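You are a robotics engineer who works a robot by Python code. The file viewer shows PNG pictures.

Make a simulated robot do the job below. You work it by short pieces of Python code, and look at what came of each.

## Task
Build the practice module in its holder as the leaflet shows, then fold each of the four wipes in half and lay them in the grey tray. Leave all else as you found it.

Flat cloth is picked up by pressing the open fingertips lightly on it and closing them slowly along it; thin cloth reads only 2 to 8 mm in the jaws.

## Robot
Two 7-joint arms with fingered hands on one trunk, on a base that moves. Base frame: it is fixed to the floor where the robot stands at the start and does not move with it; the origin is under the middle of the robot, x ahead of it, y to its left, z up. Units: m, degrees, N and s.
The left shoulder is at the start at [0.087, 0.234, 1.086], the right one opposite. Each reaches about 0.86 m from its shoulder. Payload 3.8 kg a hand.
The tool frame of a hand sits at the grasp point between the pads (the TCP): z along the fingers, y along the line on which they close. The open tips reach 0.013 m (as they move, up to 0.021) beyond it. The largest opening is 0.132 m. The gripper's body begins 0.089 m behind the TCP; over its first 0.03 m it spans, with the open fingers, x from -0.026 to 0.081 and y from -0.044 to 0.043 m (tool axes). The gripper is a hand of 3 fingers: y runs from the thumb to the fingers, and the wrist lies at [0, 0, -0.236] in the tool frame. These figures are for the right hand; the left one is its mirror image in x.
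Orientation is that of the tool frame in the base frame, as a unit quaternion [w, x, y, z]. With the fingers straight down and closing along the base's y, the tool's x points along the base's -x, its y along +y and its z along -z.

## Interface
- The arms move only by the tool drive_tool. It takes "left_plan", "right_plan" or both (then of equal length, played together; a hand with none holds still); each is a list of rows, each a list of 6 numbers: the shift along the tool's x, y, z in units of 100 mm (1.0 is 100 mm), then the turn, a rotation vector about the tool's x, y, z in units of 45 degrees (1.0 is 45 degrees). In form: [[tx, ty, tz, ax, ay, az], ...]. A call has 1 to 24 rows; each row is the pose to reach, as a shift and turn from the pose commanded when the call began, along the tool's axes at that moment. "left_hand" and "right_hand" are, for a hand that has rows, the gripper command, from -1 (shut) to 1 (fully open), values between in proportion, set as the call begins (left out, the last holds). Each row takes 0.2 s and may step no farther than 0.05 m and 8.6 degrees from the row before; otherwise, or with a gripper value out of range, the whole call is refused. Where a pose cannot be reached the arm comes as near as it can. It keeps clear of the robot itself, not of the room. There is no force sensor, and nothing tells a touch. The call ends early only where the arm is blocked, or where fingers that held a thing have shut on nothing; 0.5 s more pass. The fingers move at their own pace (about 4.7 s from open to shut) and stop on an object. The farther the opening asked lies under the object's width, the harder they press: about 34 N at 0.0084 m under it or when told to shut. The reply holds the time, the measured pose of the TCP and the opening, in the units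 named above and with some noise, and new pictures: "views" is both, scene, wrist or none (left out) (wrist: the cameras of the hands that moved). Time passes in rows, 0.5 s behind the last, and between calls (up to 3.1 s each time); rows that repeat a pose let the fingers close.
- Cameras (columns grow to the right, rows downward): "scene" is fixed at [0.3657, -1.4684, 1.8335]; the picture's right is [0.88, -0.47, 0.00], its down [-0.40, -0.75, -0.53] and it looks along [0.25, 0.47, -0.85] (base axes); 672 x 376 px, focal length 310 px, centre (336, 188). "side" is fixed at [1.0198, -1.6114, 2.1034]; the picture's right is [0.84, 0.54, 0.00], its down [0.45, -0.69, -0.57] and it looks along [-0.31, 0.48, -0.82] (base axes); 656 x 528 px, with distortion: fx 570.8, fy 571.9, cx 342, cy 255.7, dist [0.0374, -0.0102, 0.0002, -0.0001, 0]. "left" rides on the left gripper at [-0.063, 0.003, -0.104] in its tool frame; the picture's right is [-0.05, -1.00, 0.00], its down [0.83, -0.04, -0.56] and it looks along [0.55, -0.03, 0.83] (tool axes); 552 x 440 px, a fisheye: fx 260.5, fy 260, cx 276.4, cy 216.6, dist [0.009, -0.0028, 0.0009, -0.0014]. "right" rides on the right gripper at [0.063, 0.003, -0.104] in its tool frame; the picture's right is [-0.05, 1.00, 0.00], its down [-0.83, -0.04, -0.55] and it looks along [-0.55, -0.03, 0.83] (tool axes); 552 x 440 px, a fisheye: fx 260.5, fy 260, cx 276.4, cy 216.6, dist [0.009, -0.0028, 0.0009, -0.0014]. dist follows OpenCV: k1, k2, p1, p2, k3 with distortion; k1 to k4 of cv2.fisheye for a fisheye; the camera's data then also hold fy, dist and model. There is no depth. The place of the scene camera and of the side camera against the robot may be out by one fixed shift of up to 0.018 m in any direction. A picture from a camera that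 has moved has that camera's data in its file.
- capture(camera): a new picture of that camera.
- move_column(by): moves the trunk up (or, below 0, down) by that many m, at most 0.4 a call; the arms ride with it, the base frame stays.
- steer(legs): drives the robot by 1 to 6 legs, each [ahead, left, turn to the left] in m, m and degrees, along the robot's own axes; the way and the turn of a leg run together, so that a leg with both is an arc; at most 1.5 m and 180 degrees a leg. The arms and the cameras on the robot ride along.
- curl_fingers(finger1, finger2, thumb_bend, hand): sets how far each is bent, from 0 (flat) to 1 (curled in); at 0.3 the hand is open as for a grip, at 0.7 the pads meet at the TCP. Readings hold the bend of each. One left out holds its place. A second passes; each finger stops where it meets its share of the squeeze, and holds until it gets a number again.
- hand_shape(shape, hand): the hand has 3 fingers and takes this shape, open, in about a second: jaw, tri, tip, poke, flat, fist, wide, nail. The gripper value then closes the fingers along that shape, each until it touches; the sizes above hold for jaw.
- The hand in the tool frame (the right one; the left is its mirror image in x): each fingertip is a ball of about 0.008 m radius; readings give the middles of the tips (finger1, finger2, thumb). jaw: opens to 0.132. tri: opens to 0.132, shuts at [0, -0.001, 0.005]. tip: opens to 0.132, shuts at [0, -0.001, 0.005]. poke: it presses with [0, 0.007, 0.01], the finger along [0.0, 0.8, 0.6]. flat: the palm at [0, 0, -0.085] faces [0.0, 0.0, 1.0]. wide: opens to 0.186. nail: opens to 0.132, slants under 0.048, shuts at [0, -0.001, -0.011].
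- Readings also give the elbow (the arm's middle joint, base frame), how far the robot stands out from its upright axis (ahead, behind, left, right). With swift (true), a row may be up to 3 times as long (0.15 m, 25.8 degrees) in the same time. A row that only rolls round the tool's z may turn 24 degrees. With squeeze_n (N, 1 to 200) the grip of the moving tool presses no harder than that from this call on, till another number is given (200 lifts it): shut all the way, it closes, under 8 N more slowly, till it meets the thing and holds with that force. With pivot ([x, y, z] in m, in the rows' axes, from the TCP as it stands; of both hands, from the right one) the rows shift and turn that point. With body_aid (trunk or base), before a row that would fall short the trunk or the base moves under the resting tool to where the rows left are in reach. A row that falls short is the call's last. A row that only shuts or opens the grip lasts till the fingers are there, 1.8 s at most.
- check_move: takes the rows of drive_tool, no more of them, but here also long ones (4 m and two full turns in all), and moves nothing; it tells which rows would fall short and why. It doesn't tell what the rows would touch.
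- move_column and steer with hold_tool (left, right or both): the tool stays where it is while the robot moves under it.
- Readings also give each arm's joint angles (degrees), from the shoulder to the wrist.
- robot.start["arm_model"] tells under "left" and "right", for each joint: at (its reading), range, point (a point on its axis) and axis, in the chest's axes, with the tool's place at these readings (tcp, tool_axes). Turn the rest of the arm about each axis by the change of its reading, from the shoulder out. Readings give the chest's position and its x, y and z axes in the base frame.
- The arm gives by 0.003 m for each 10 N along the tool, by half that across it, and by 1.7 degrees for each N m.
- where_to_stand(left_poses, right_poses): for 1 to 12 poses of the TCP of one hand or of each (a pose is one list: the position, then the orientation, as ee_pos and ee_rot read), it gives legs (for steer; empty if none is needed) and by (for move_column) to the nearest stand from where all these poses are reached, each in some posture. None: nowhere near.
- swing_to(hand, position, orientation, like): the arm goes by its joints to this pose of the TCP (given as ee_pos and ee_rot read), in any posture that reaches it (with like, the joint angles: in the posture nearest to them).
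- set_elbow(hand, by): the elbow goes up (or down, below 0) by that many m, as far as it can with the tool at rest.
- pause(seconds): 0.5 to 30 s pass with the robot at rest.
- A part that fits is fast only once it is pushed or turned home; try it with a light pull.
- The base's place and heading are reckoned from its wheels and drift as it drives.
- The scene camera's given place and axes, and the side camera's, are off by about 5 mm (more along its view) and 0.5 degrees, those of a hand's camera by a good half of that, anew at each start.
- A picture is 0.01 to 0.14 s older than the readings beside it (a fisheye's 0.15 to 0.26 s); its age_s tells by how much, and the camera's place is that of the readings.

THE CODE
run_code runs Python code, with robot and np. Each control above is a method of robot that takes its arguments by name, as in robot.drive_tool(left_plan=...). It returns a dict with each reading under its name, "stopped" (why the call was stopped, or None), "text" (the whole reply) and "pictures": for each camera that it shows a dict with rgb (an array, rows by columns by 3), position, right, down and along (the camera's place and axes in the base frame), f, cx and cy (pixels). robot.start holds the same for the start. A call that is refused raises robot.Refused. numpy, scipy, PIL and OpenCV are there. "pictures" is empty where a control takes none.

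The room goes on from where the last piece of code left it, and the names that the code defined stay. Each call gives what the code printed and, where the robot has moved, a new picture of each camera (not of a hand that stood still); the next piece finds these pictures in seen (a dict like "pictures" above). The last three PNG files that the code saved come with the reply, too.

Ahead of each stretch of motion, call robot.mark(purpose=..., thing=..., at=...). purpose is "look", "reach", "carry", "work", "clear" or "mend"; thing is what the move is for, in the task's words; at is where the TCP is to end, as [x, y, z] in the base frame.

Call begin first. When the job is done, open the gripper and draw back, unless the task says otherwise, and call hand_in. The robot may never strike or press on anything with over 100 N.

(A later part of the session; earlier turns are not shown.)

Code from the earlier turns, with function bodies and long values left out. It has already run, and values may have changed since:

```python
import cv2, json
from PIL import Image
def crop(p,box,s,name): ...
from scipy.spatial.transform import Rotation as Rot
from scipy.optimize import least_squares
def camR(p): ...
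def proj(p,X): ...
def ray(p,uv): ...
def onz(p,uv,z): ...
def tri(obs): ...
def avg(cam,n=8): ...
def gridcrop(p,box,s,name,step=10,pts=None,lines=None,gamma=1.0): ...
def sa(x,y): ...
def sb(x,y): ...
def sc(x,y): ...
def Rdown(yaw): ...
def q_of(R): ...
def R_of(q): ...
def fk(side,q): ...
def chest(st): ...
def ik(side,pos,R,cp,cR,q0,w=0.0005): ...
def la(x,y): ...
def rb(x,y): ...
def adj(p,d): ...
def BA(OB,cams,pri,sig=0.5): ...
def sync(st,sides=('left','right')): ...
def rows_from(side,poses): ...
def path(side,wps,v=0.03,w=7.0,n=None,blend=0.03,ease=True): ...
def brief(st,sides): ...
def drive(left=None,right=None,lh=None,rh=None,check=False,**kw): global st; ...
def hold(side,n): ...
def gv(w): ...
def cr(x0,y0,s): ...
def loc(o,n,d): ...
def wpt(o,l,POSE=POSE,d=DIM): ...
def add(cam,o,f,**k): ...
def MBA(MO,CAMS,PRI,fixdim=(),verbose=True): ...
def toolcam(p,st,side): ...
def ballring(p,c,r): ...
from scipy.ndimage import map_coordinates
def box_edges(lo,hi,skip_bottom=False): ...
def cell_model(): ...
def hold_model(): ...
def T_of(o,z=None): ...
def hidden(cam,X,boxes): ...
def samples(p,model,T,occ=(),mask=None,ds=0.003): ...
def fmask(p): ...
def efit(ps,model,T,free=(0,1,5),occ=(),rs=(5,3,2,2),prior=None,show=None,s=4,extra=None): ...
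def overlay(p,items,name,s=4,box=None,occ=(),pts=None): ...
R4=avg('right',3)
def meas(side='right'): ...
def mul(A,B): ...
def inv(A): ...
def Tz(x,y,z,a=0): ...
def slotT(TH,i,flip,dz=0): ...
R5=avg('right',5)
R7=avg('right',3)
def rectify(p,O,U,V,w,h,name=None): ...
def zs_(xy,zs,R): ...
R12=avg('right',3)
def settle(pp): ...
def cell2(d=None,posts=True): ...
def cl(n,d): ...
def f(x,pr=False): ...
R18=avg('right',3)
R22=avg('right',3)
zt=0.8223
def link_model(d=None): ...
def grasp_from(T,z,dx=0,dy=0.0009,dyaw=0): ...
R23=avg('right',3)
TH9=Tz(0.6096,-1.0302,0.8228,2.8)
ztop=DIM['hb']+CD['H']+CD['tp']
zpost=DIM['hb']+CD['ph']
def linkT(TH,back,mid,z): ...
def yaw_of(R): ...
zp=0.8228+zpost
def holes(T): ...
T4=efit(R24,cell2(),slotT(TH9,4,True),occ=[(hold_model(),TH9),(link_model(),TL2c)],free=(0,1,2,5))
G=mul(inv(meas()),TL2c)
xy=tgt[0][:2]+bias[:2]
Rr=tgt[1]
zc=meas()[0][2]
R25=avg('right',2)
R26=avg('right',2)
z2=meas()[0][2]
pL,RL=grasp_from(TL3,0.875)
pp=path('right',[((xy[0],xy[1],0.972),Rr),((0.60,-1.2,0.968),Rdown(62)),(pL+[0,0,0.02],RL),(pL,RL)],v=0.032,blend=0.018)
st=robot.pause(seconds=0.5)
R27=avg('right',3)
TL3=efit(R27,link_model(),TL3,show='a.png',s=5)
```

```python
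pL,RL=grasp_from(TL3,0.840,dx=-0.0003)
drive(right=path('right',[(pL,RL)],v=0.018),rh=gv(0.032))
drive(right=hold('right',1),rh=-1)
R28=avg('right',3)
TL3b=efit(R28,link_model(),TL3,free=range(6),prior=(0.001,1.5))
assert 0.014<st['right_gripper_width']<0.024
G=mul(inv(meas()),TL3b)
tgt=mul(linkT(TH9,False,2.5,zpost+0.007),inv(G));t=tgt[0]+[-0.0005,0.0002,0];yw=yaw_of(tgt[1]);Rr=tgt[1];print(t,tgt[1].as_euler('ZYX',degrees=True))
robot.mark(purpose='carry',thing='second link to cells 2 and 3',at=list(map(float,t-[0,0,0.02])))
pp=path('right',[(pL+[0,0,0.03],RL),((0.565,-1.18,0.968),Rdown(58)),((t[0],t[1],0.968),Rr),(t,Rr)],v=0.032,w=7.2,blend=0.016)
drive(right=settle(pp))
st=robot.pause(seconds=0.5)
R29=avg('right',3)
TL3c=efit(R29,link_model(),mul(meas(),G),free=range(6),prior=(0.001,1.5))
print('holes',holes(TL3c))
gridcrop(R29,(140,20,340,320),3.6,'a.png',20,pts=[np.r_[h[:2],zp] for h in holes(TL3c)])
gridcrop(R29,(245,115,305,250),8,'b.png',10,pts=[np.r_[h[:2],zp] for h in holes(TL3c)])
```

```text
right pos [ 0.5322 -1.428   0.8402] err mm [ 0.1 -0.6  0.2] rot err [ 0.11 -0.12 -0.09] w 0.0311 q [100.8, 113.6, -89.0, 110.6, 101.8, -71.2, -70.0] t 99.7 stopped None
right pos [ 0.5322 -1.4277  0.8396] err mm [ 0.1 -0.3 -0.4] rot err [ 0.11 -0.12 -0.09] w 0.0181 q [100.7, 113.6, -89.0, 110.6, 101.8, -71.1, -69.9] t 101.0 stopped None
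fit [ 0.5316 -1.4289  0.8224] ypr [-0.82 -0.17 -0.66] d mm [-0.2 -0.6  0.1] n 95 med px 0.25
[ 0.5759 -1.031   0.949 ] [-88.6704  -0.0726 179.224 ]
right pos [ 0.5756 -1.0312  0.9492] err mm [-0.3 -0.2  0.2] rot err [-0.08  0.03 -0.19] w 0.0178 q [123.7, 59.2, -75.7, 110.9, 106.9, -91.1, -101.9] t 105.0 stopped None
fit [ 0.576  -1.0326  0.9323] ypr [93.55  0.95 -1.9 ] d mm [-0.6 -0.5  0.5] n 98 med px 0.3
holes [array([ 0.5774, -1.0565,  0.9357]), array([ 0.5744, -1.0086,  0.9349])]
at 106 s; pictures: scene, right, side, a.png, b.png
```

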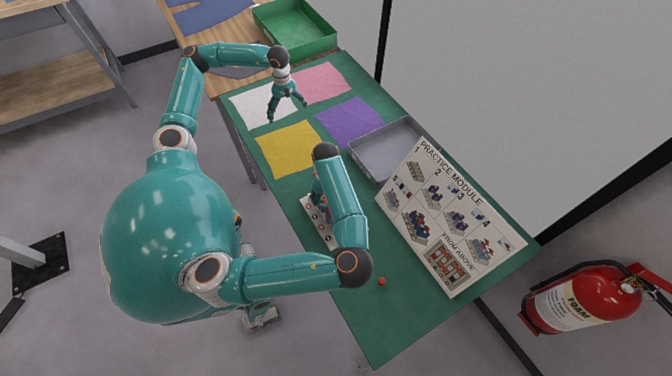

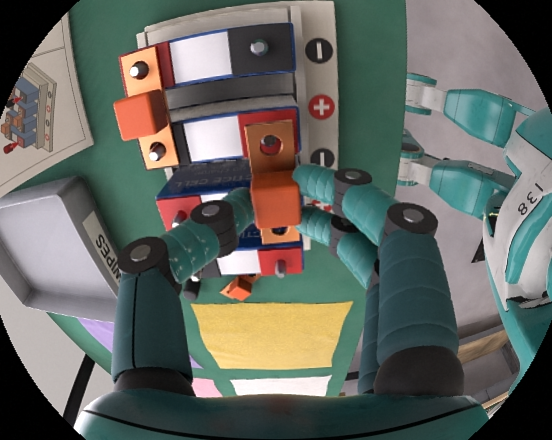

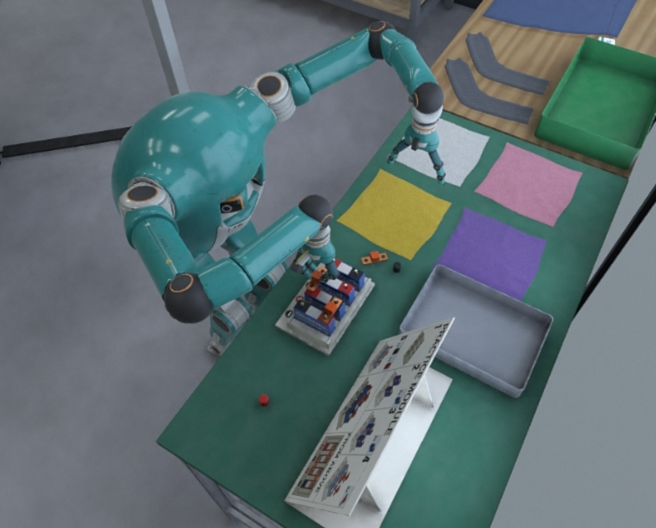

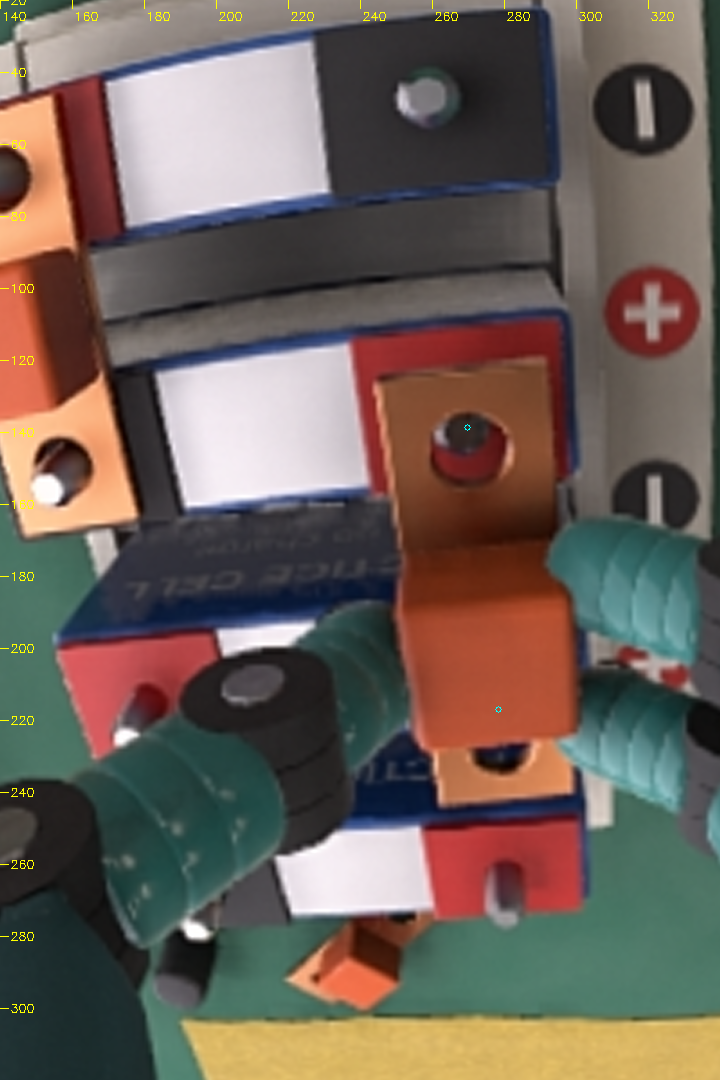

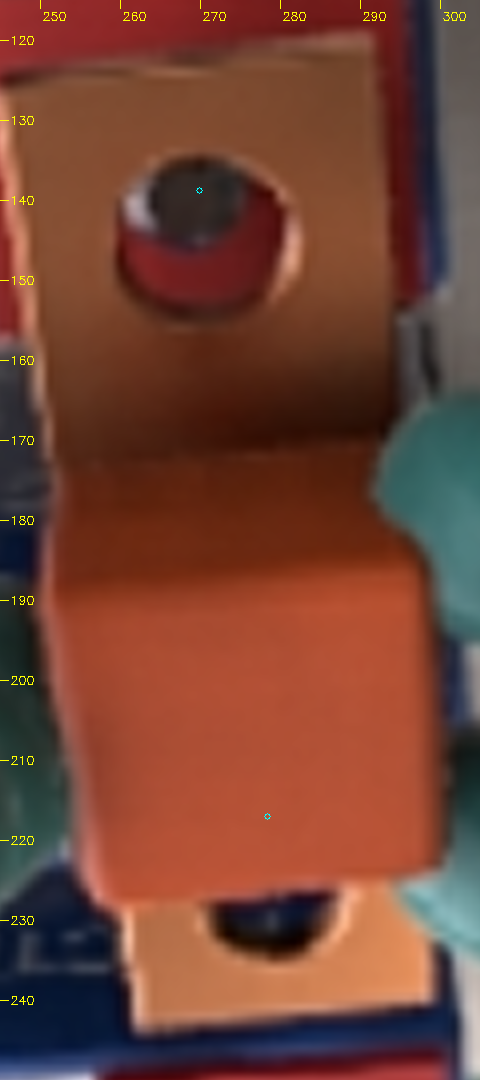

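```python
g=cr(245,115,8);p3f=onz(R29,g(196,200),zp);g=cr(140,20,3.6);p4f=onz(R29,g(425,97),zp);p1f=onz(R29,g(507,912),zp);print(p3f,p4f,p1f)
G=mul(inv(meas()),TL3c)
tgt=mul(Tz(p3f[0]-0.0013,p3f[1]+0.024,0.8228+ztop,93.0),inv(G));print(tgt[0],tgt[1].as_euler('ZYX',degrees=True))
xy=tgt[0][:2];z0=tgt[0][2];Rr=tgt[1]
drive(right=zs_(xy,z0+np.array([0.018,0.0145,0.011,0.007,0.003,0,-0.003,-0.005]),Rr))
zc=meas()[0][2];print('above seat mm',(zc-z0)*1000)
R30=avg('right',2);gridcrop(R30,(200,100,340,300),4,'a.png',20)
TL1=efit([R5,R12],link_model(),Tz(0.628,-0.8418,zt-0.002,46.7),rs=(6,4,3,2,2))
TL1=efit([R7],link_model(),Tz(0.628,-0.8418,zt,46.7),rs=(6,4,3,2,2),show='b.png')
```

```text
[ 0.5776 -1.0558  0.9247] [ 0.581  -1.1029  0.9247] [ 0.574  -0.9605  0.9247]
[ 0.5764 -1.0309  0.9286] [-89.4432   0.7138 177.2455]
right pos [ 0.5766 -1.0308  0.9289] err mm [0.2 0.1 5.3] rot err [ 0.19 -0.41  0.07] w 0.0178 q [121.5, 59.1, -76.9, 110.5, 106.2, -88.8, -102.5] t 107.3 stopped None
above seat mm 0.30001006984103906
fit [ 0.6281 -0.8414  0.8203] ypr [47.83  0.    0.  ] d mm [0.1 0.4 0. ] n 214 med px 0.5
fit [ 0.6281 -0.8405  0.8223] ypr [47.89  0.    0.  ] d mm [0.1 1.3 0. ] n 105 med px 0.23
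at 107 s; pictures: scene, right, side, a.png, b.png
```

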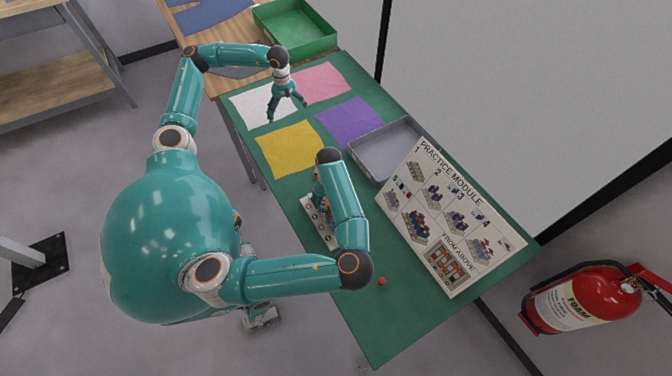

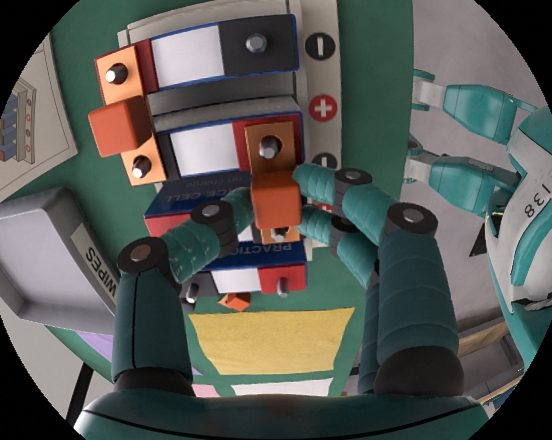

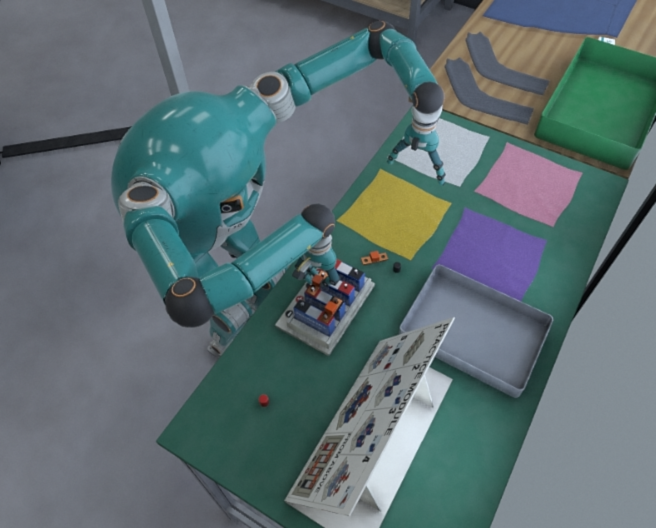

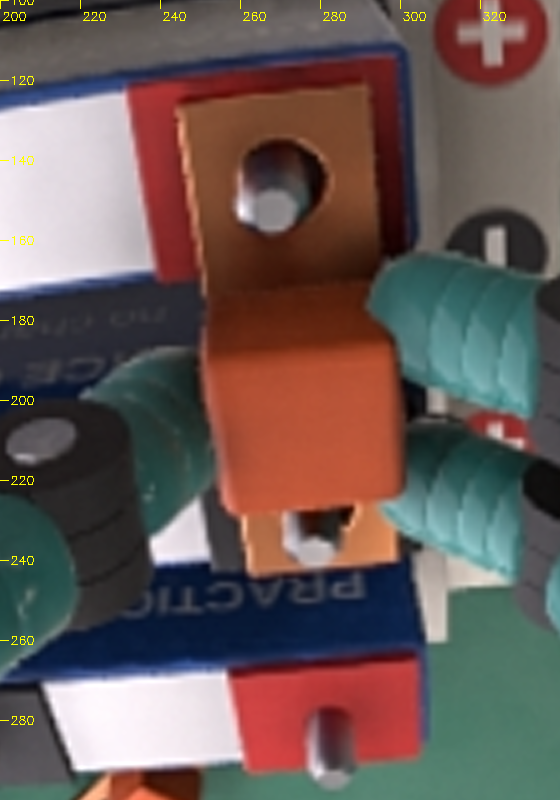

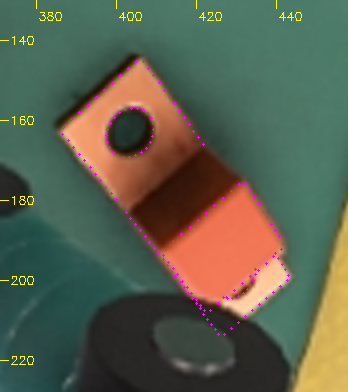

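```python
robot.mark(purpose='clear',thing='second link',at=[0.576,-1.031,0.965])
drive(right=zs_(xy,(zc-0.001,),Rr))
drive(right=zs_(xy,(zc,zc+0.001),Rr),rh=gv(0.042))
robot.mark(purpose='reach',thing='third link',at=[0.628,-0.84,0.84])
pL,RL=grasp_from(TL1,0.875)
pp=path('right',[((xy[0],xy[1],0.972),Rr),((0.62,-0.862,0.968),Rdown(52)),(pL+[0,0,0.04],RL),(pL,RL)],v=0.03,blend=0.018)
drive(right=settle(pp))
st=robot.pause(seconds=0.5)
R31=avg('right',3)
TL1=efit(R31,link_model(),TL1,show='a.png',s=5)
```

```text
right pos [ 0.5766 -1.0308  0.9293] err mm [0.2 0.1 1.4] rot err [ 0.19 -0.25  0.07] w 0.0178 q [121.6, 59.0, -76.8, 110.4, 106.4, -89.0, -102.5] t 107.7 stopped None
right pos [ 0.5764 -1.0309  0.9299] err mm [ 0. -0.  0.] rot err [ 0.19 -0.25  0.07] w 0.0304 q [121.6, 59.0, -76.8, 110.4, 106.5, -89.1, -102.6] t 108.6 stopped None
right pos [ 0.6272 -0.8404  0.8753] err mm [-0.2 -0.5  0.3] rot err [0.21 0.09 0.01] w 0.0428 q [127.1, 23.3, -86.1, 74.8, 103.3, -82.6, -61.0] t 111.5 stopped None
fit [ 0.6278 -0.8406  0.8223] ypr [47.74  0.    0.  ] d mm [-0.3 -0.1  0. ] n 114 med px 0.24
at 112 s; pictures: scene, right, side, a.png
```

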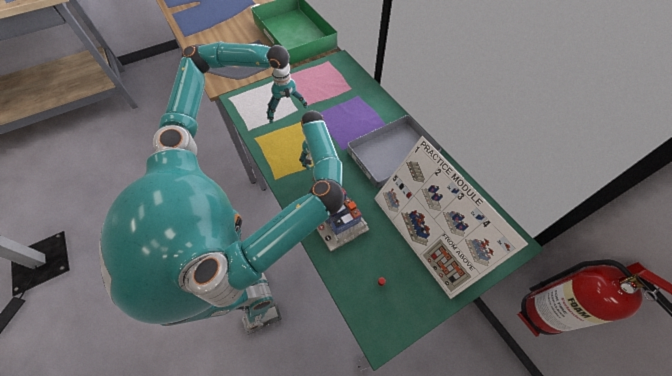

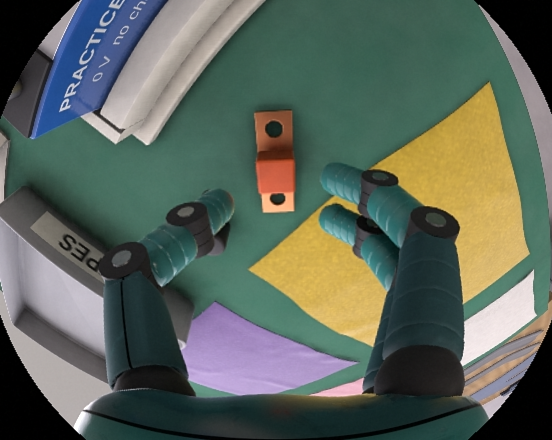

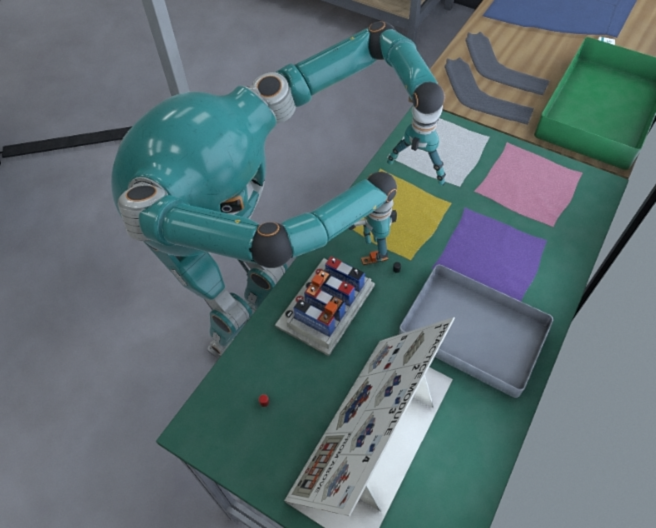

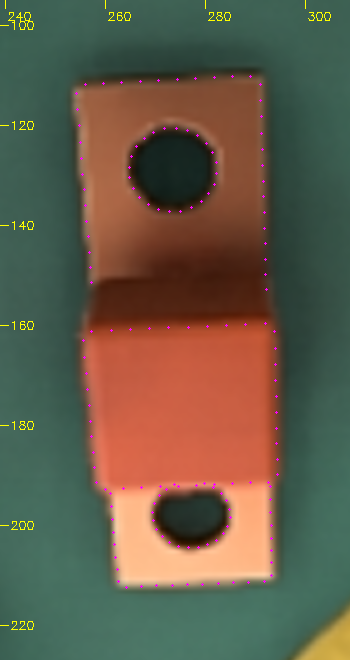

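```python
pL,RL=grasp_from(TL1,0.840,dx=-0.0003)
drive(right=path('right',[(pL,RL)],v=0.018),rh=gv(0.032))
drive(right=hold('right',1),rh=-1)
R32=avg('right',3)
TL1b=efit(R32,link_model(),TL1,free=range(6),prior=(0.001,1.5))
assert 0.014<st['right_gripper_width']<0.024
G=mul(inv(meas()),TL1b)
tgt=mul(Tz(0.6392,-0.9803,zp+0.007,92.0),inv(G));t=tgt[0];Rr=tgt[1];print(t,tgt[1].as_euler('ZYX',degrees=True))
robot.mark(purpose='carry',thing='third link to cells 1 and 2',at=list(map(float,t-[0,0,0.02])))
pp=path('right',[(pL+[0,0,0.04],RL),((0.632,-0.875,0.968),Rdown(70)),((t[0],t[1],0.968),Rr),(t,Rr)],v=0.028,w=7.2,blend=0.016)
drive(right=settle(pp))
st=robot.pause(seconds=0.5)
R33=avg('right',3)
TL1c=efit(R33,link_model(),mul(meas(),G),free=range(6),prior=(0.001,1.5))
print('holes',holes(TL1c))
gridcrop(R33,(235,105,335,255),7,'b.png',10,pts=[np.r_[h[:2],zp] for h in holes(TL1c)])
```

```text
right pos [ 0.6276 -0.8399  0.84  ] err mm [ 0.3 -0.1  0. ] rot err [0.21 0.09 0.16] w 0.0309 q [124.4, 22.1, -88.6, 74.6, 101.5, -79.2, -60.7] t 113.1 stopped None
right pos [ 0.6275 -0.8399  0.8401] err mm [ 0.2 -0.1  0.1] rot err [0.21 0.09 0.16] w 0.0178 q [124.4, 22.1, -88.6, 74.7, 101.5, -79.1, -60.7] t 114.6 stopped None
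fit [ 0.6271 -0.8403  0.8237] ypr [49.18 -0.57 -3.38] d mm [-0.7  0.3  1.4] n 97 med px 0.29
[ 0.6402 -0.9795  0.9481] [-89.2503  -0.5499 176.4212]
right pos [ 0.6401 -0.9798  0.9475] err mm [-0.1 -0.3 -0.6] rot err [-0.    0.23 -0.25] w 0.0176 q [126.2, 45.6, -79.0, 87.3, 107.7, -93.7, -111.0] t 117.5 stopped None
fit [ 0.6387 -0.9809  0.9323] ypr [91.85  0.68  1.65] d mm [-0.3 -0.3  1. ] n 101 med px 0.33
holes [array([ 0.6396, -1.0049,  0.9355]), array([ 0.638 , -0.9569,  0.935 ])]
at 118 s; pictures: scene, right, side, b.png
```

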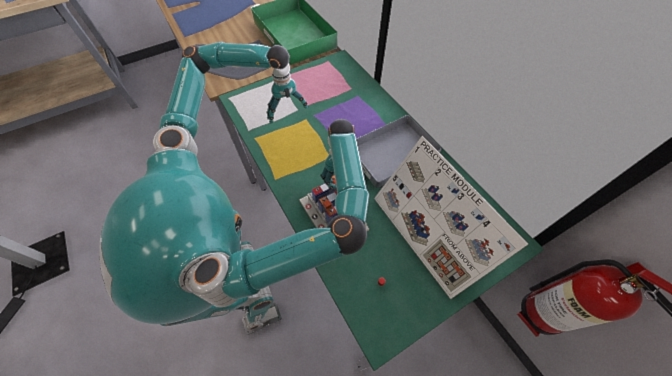

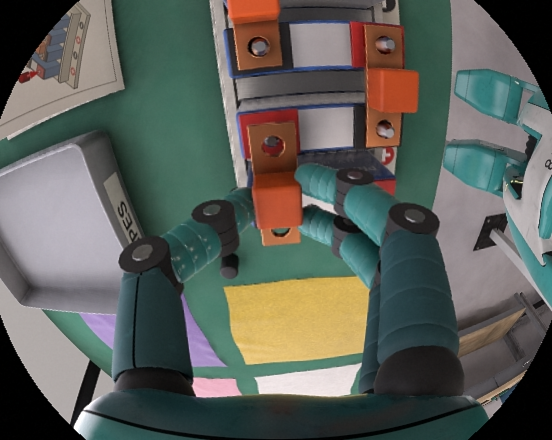

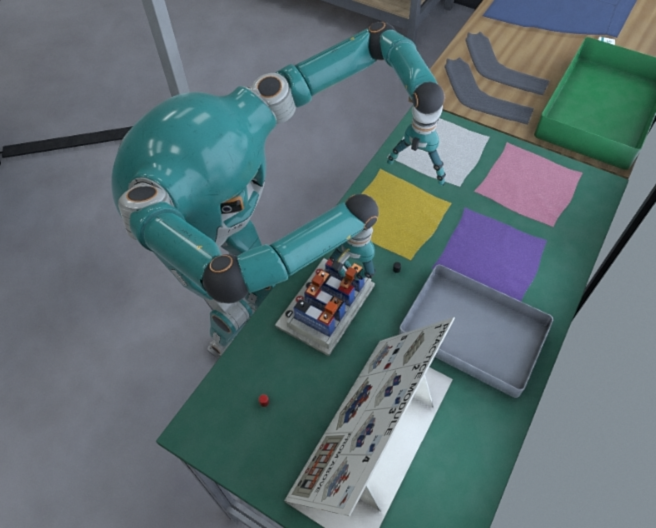

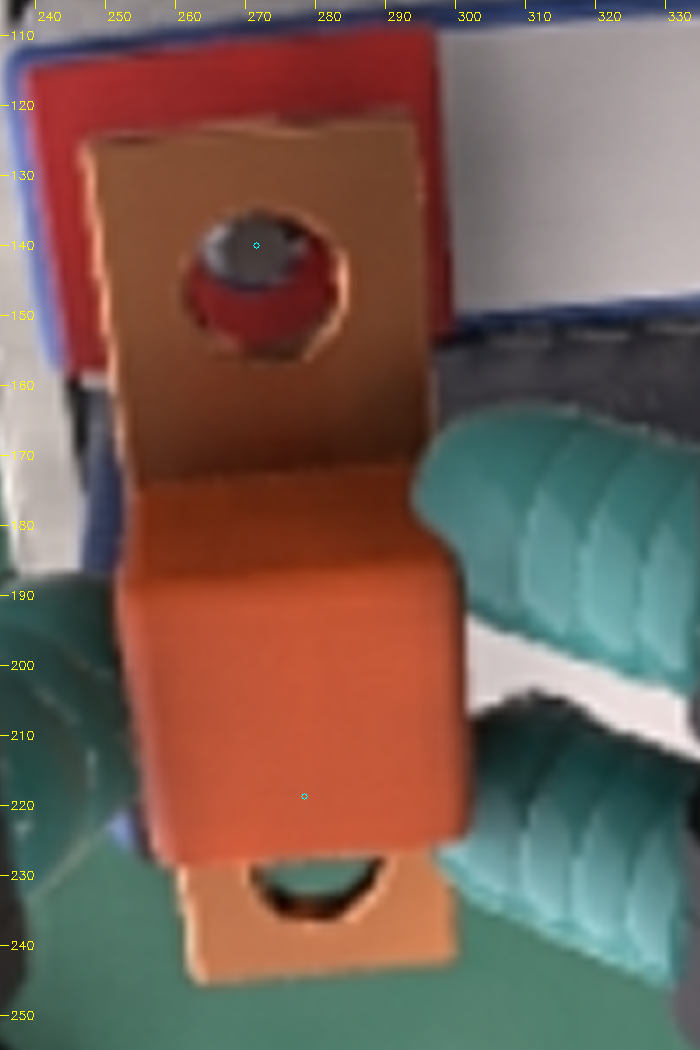

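```python
G=mul(inv(meas()),TL1c)
tgt=mul(Tz(0.6390,-0.9805,0.8228+ztop,91.8),inv(G));print(tgt[0],tgt[1].as_euler('ZYX',degrees=True))
xy=tgt[0][:2];z0=tgt[0][2];Rr=tgt[1]
drive(right=zs_(xy,z0+np.array([0.018,0.0145,0.011,0.007,0.003,0,-0.003,-0.0045]),Rr))
zc=meas()[0][2];print('above seat mm',(zc-z0)*1000)
R34=avg('right',2);gridcrop(R34,(200,20,420,320),3,'a.png',20)
gridcrop(R23,(255,270,315,335),10,'b.png',10);gridcrop(R4,(270,295,325,350),10,'c.png',10)
```

```text
[ 0.6399 -0.9796  0.9273] [-89.622    0.1713 177.8153]
right pos [ 0.6406 -0.9795  0.9284] err mm [0.7 0.1 5.6] rot err [ 0.08 -0.16 -0.06] w 0.0178 q [124.1, 46.4, -79.8, 90.4, 104.9, -90.0, -109.6] t 120.1 stopped None
above seat mm 1.1126020401038828
at 120 s; pictures: scene, right, side, a.png, b.png, c.png
```

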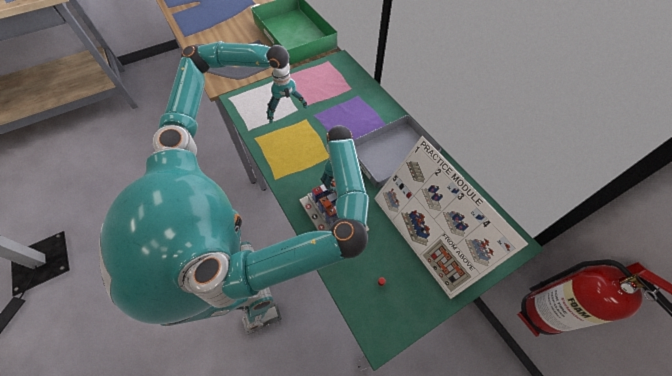

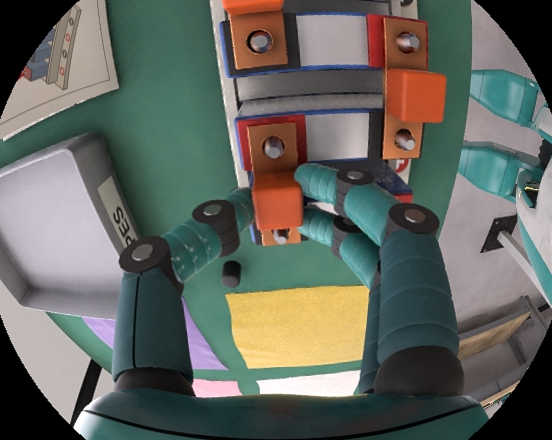

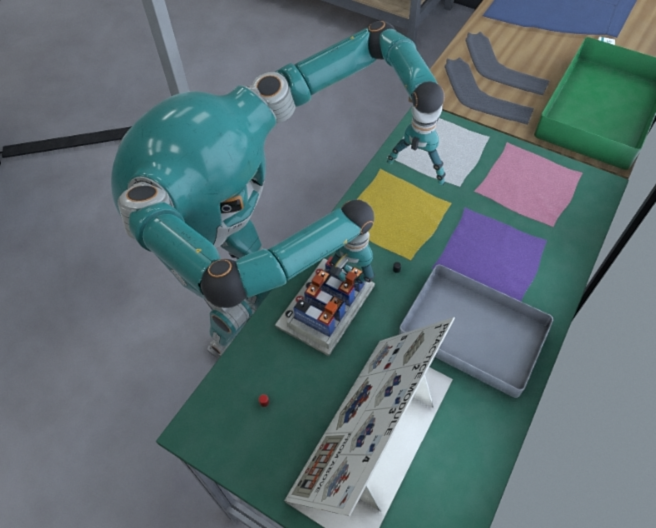

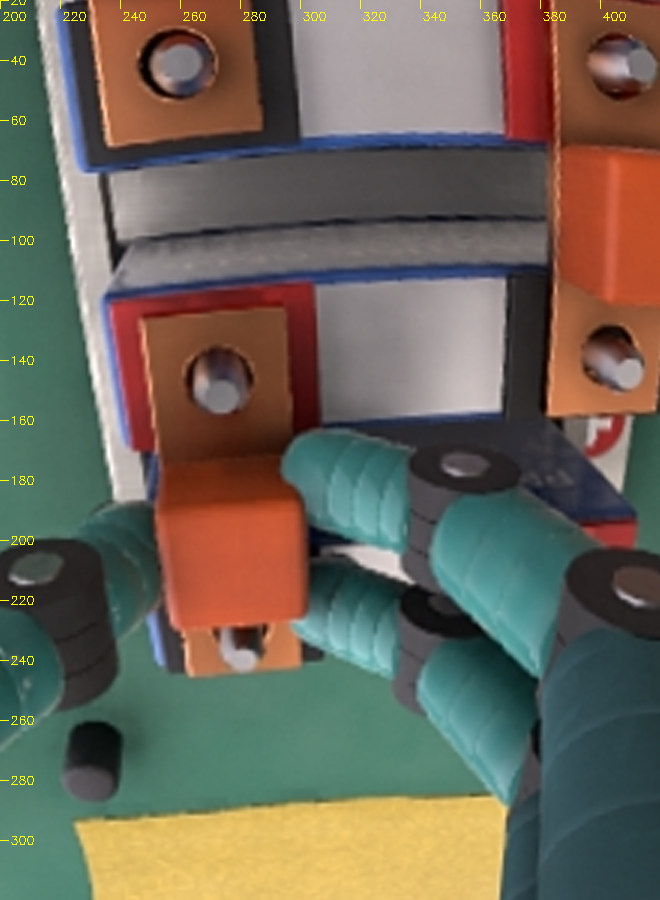

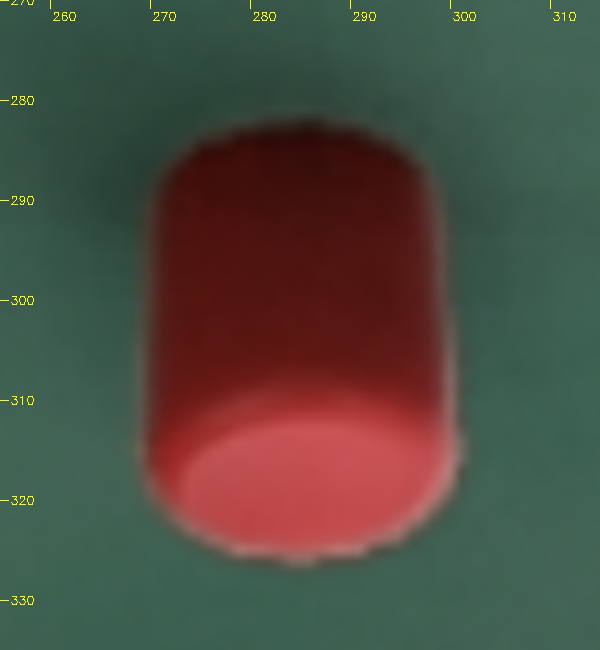

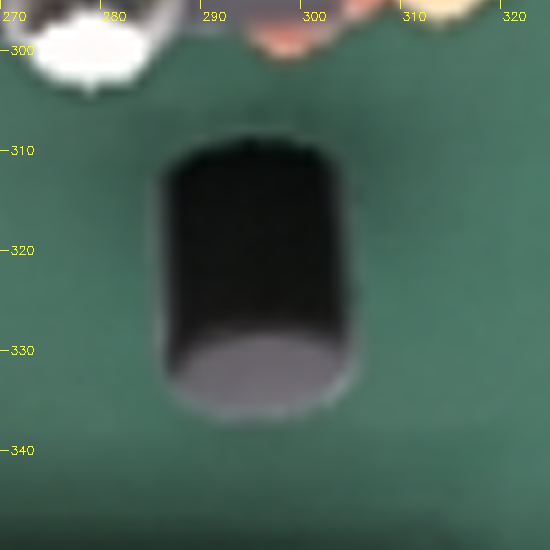

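```python
from scipy.spatial import ConvexHull
KD=dict(r=0.0095,h=0.021)
def cap_pts(r,h,n=72):
    a=np.linspace(0,2*np.pi,n,endpoint=False);out=[]
    for rr,z in [(r,0),(r,h-0.002),(r-0.0006,h-0.0006),(r-0.002,h)]: out.append(np.c_[rr*np.cos(a),rr*np.sin(a),np.full(n,z)])
    return np.concatenate(out)
def sil(p,T,r,h):
    uv=proj(p,T[1].apply(cap_pts(r,h))+T[0]);H=ConvexHull(uv);return uv[H.vertices],H.equations
def capfit(p,T,free=(0,1),dims=False,rs=(5,3,2,2),show=None,prior=None,keep=None):
    t,R=T;free=list(free);r,h=KD['r'],KD['h'];t0,R0_=T;mask=fmask(p);im=p['rgb'].astype(float)
    for rr in rs:
        v,_=sil(p,(t,R),r,h);v=np.r_[v,v[:1]];s=np.r_[0,np.cumsum(np.linalg.norm(np.diff(v,axis=0),axis=1))]
        ss=np.arange(0,s[-1],1.0);uv=np.c_[np.interp(ss,s,v[:,0]),np.interp(ss,s,v[:,1])]
        tg=np.roll(uv,-1,0)-np.roll(uv,1,0);tg/=np.linalg.norm(tg,axis=1)[:,None];nn=np.c_[tg[:,1],-tg[:,0]]
        o=np.arange(-rr-0.5,rr+0.51,0.25);q=uv[:,None]+nn[:,None]*o[None,:,None]
        pr=np.stack([map_coordinates(im[...,c],[q[...,1],q[...,0]],order=1) for c in range(3)],-1)
        g=np.linalg.norm(pr[:,4:]-pr[:,:-4],axis=2);oo=o[2:-2];j=np.argmax(g*np.exp(-0.5*(oo/(rr*0.9))**2),1);gm=g[np.arange(len(g)),j]
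        wv=np.maximum(g-0.6*gm[:,None],0)*(np.abs(oo[None]-oo[j][:,None])<=1.25);off=(wv*oo).sum(1)/np.maximum(wv.sum(1),1e-9)
        k=(gm>6)&(np.abs(off)<rr-0.2)
        if keep is not None: k&=keep(uv)
        M=(uv+nn*off[:,None])[k]
        def ap(x):
            d=np.zeros(6);d[free]=x[:len(free)];return (t+d[:3],Rot.from_rotvec(d[3:])*R),(r+x[-2] if dims else r),(h+x[-1] if dims else h)
        def f(x):
            T_,r_,h_=ap(x);_,eq=sil(p,T_,r_,h_);res=[(M@eq[:,:2].T+eq[:,2]).max(1)/0.4]
            if prior: res.append(np.r_[(T_[0]-t0)/prior[0],np.degrees((T_[1]*R0_.inv()).as_rotvec())/prior[1]])
            return np.concatenate(res)
        sol=least_squares(f,np.zeros(len(free)+2*dims),loss='cauchy',x_scale=0.001,diff_step=None);(t,R),r,h=ap(sol.x)
    print('cap',t,'axis',R.apply([0,0,1.]).round(3),'r,h',round(r*1000,2),round(h*1000,2),'med',round(np.median(np.abs(sol.fun))*0.4,2),len(M))
    if show:
        v,_=sil(p,(t,R),r,h);b=(int(v[:,0].min()-20),int(v[:,1].min()-25),int(v[:,0].max()+20),int(v[:,1].max()+25));gridcrop(p,b,7,show,10)
        o=np.array(Image.open(show));cv2.polylines(o,[np.round((v-b[:2])*7).astype(np.int32)],True,(0,255,255),1);Image.fromarray(o).save(show)
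    return t,R
for p in (R22,R23,R18): TRC=capfit(p,Tz(0.6225,-1.3175,zt),dims=True,rs=(7,5,3,2))
for p in (R4,R34): TBC=capfit(p,Tz(0.694,-0.838,zt),dims=True,rs=(7,5,3,2))
```

```text
cap [ 0.6212 -1.3181  0.8223] axis [0. 0. 1.] r,h 10.12 24.51 med 0.13 108
cap [ 0.6214 -1.3182  0.8223] axis [0. 0. 1.] r,h 10.12 24.33 med 0.15 127
cap [ 0.6212 -1.3176  0.8223] axis [0. 0. 1.] r,h 10.12 25.11 med 0.11 90
cap [ 0.6931 -0.8381  0.8223] axis [0. 0. 1.] r,h 9.39 25.7 med 0.1 82
cap [ 0.6934 -0.8362  0.8223] axis [0. 0. 1.] r,h 10.32 23.0 med 0.14 78
at 120 s; pictures: none, as the robot has not moved
```

```python
KD.update(r=0.0101,h=0.0244)
robot.mark(purpose='clear',thing='third link',at=[0.64,-0.98,0.965])
drive(right=zs_(xy,(zc-0.001,),Rr))
drive(right=zs_(xy,(zc,zc+0.001),Rr),rh=gv(0.04))
robot.mark(purpose='reach',thing='black cap',at=[0.695,-0.839,0.841])
RK=Rdown(62);pK=np.array([0.6932,-0.8378,0.878])-RK.apply([0,0.0018,0])
pp=path('right',[((xy[0],xy[1],0.972),Rr),((0.685,-0.86,0.962),Rdown(65)),(pK+[0,0,0.04],RK),(pK,RK)],v=0.03,blend=0.018)
drive(right=settle(pp))
st=robot.pause(seconds=0.5)
R35=avg('right',3)
TBC=capfit(R35,Tz(0.6932,-0.838,zt),show='a.png')
```

```text
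right pos [ 0.6406 -0.9795  0.9289] err mm [0.7 0.1 1.5] rot err [ 0.08  0.   -0.06] w 0.0176 q [124.2, 46.3, -79.7, 90.2, 105.1, -90.3, -109.6] t 120.5 stopped None
right pos [ 0.6402 -0.9795  0.9295] err mm [0.3 0.1 0.1] rot err [ 0.08  0.   -0.06] w 0.0256 q [124.2, 46.3, -79.6, 90.3, 105.2, -90.4, -109.6] t 121.3 stopped None
right pos [ 0.6945 -0.8388  0.8778] err mm [-0.3 -0.2 -0.2] rot err [-0.06  0.1  -0.15] w 0.0401 q [125.6, 15.9, -84.3, 51.3, 102.0, -87.1, -90.6] t 124.1 stopped None
cap [ 0.694  -0.8372  0.8223] axis [0. 0. 1.] r,h 10.1 24.4 med 0.23 127
at 125 s; pictures: scene, right, side, a.png
```

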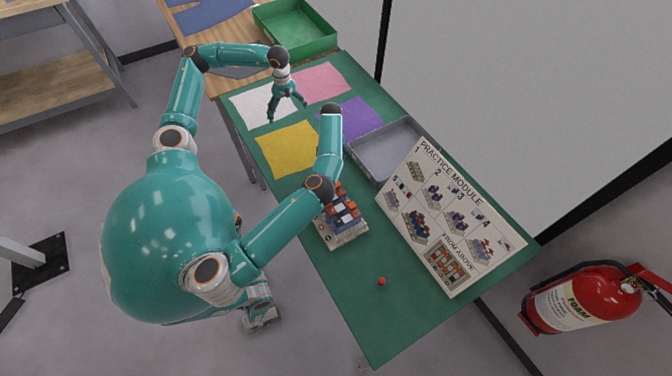

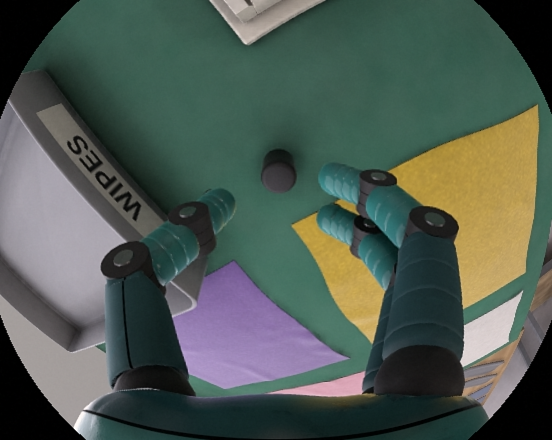

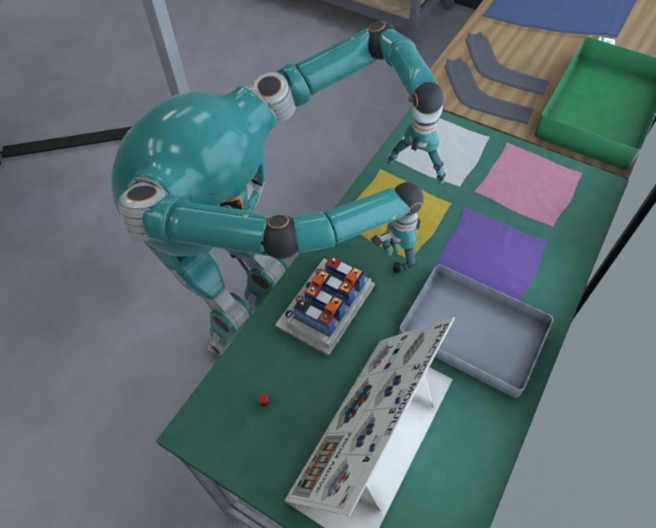

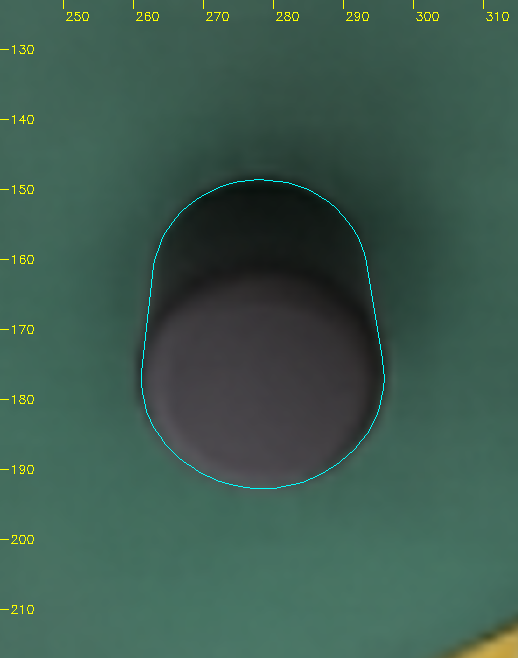

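```python
pK=np.r_[TBC[0][:2],0.841]-RK.apply([0.0003,0.0018,0])
drive(right=path('right',[(pK,RK)],v=0.018),rh=gv(0.03))
drive(right=hold('right',1),rh=-1)
print(st['right_fingertips'])
R36=avg('right',3)
def midcols(uv): return (np.abs(uv[:,0]-277)<14)|(uv[:,1]>212)
TBC2=capfit(R36,TBC,free=(0,1,3,4),prior=(0.002,1.5),show='a.png')
assert 0.008<st['right_gripper_width']<0.024
G=mul(inv(meas()),TBC2);print(G[0])
```

```text
right pos [ 0.6959 -0.8378  0.8406] err mm [ 0.1  0.  -0.4] rot err [-0.06  0.1  -0.15] w 0.0292 q [123.3, 14.8, -87.5, 51.0, 102.2, -83.1, -90.7] t 125.8 stopped None
right pos [ 0.6959 -0.8376  0.8407] err mm [ 0.1  0.2 -0.3] rot err [-0.06  0.1  -0.15] w 0.0111 q [123.3, 14.8, -87.5, 51.0, 102.2, -83.1, -90.7] t 127.2 stopped None
[[0.0112, 0.0129, 0.0049], [-0.0116, 0.011, 0.0045], [0.0001, -0.0117, 0.003]]
cap [ 0.6939 -0.8372  0.8223] axis [-0.048  0.102  0.994] r,h 10.1 24.4 med 0.25 146
[0.0005 0.002  0.0184]
at 127 s; pictures: scene, right, side, a.png
```

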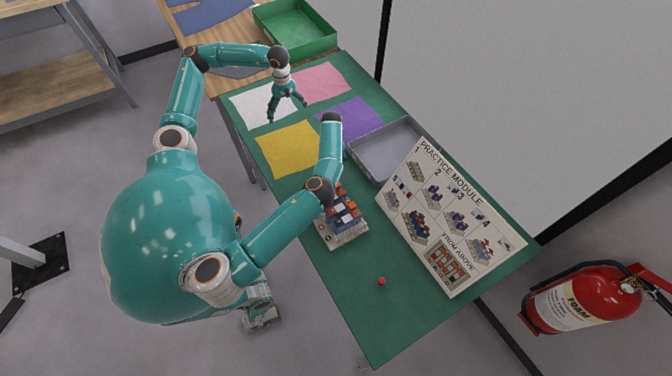

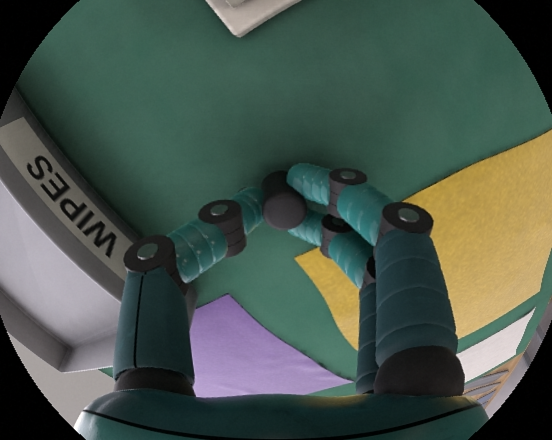

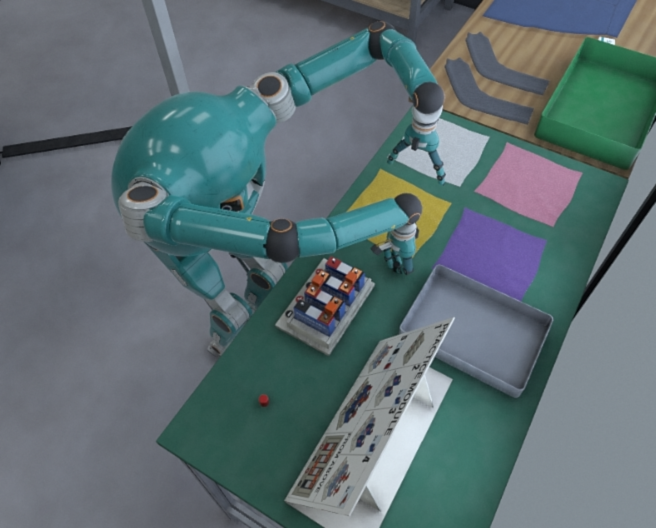

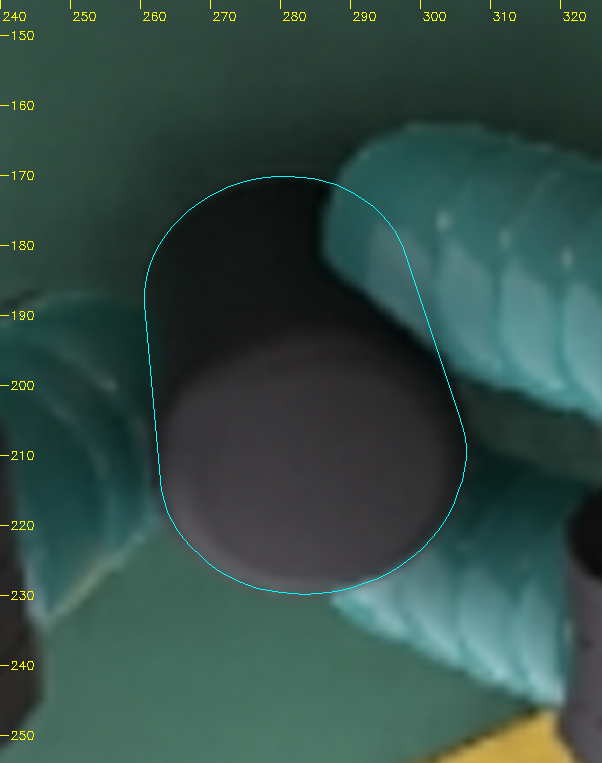

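```python
drive(right=hold('right',2),rh=-1,squeeze_n=10)
print(st['right_fingertips'])
R37=avg('right',3)
TBC2=capfit(R37,TBC2,free=(0,1,3,4),prior=(0.002,3),show='a.png')
```

```text
right pos [ 0.6959 -0.8377  0.8407] err mm [ 0.1  0.1 -0.3] rot err [-0.06  0.1  -0.15] w 0.0097 q [123.3, 14.8, -87.5, 51.0, 102.2, -83.1, -90.7] t 128.1 stopped None
[[0.0112, 0.0129, 0.0049], [-0.0116, 0.011, 0.0045], [0.0, -0.0129, 0.004]]
cap [ 0.6938 -0.8376  0.8223] axis [-0.032  0.084  0.996] r,h 10.1 24.4 med 0.22 142
at 128 s; pictures: scene, side, a.png
```

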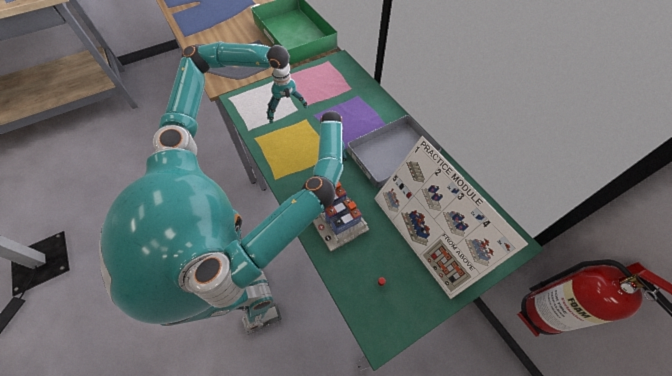

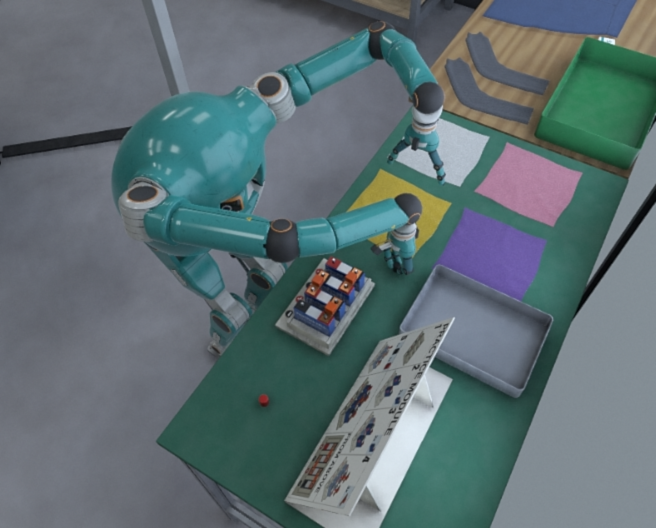

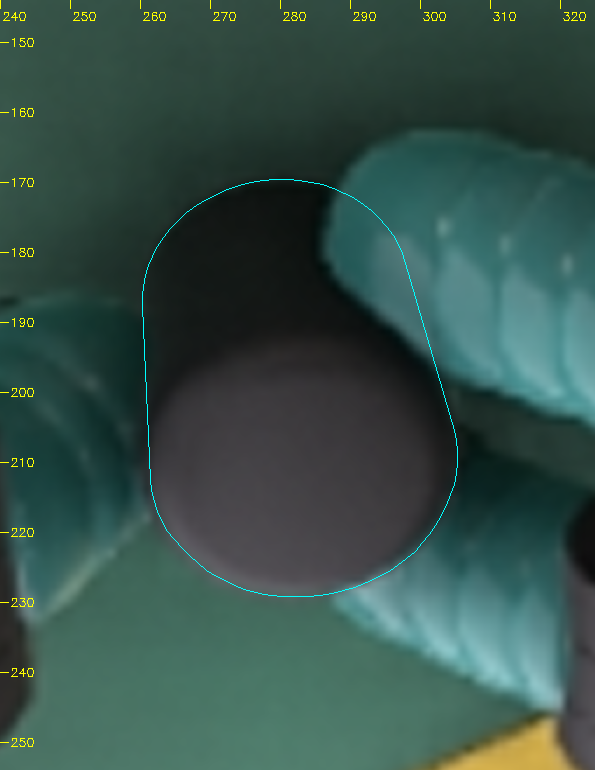

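```python
def upright(G,R):
    a=R.apply(G[1].apply([0,0,1.]));ax=np.cross(a,[0,0,1.]);return Rot.from_rotvec(ax/np.linalg.norm(ax)*np.arcsin(np.linalg.norm(ax)))*R
G=mul(inv(meas()),TBC2)
Rr=upright(G,Rdown(75));t=np.r_[p4f[:2],zp+0.03]-Rr.apply(G[0]);print(t,Rr.as_euler('ZYX',degrees=True))
robot.mark(purpose='carry',thing='black cap to the minus post',at=list(map(float,t-[0,0,0.043])))
pp=path('right',[(pK+[0,0,0.04],RK),((0.675,-0.875,0.978),Rdown(65)),(t+[0,0,0.005],Rr),(t,Rr)],v=0.03,w=7.2,blend=0.02)
drive(right=settle(pp))
st=robot.pause(seconds=0.5)
print(st['right_fingertips'])
R38=avg('right',4)
TBC3=capfit(R38,mul(meas(),G),free=(0,1,2,3,4),prior=(0.001,3),show='a.png')
gridcrop(R38,(200,90,360,260),6,'b.png',10,pts=[np.r_[TBC3[0][:2],zp]])
```

```text
[ 0.584 -1.104  0.973] [-105.1131    3.2732  176.0436]
right pos [ 0.584  -1.1041  0.9734] err mm [-0.  -0.1  0.4] rot err [-0.12  0.02 -0.13] w 0.0099 q [123.4, 73.1, -75.7, 111.0, 112.9, -91.0, -98.7] t 131.7 stopped None
[[0.0112, 0.0129, 0.0049], [-0.0116, 0.011, 0.0045], [0.0003, -0.0132, 0.0041]]
cap [ 0.5803 -1.1047  0.9598] axis [ 0.027 -0.129  0.991] r,h 10.1 24.4 med 0.33 146
at 132 s; pictures: scene, right, side, a.png, b.png
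```

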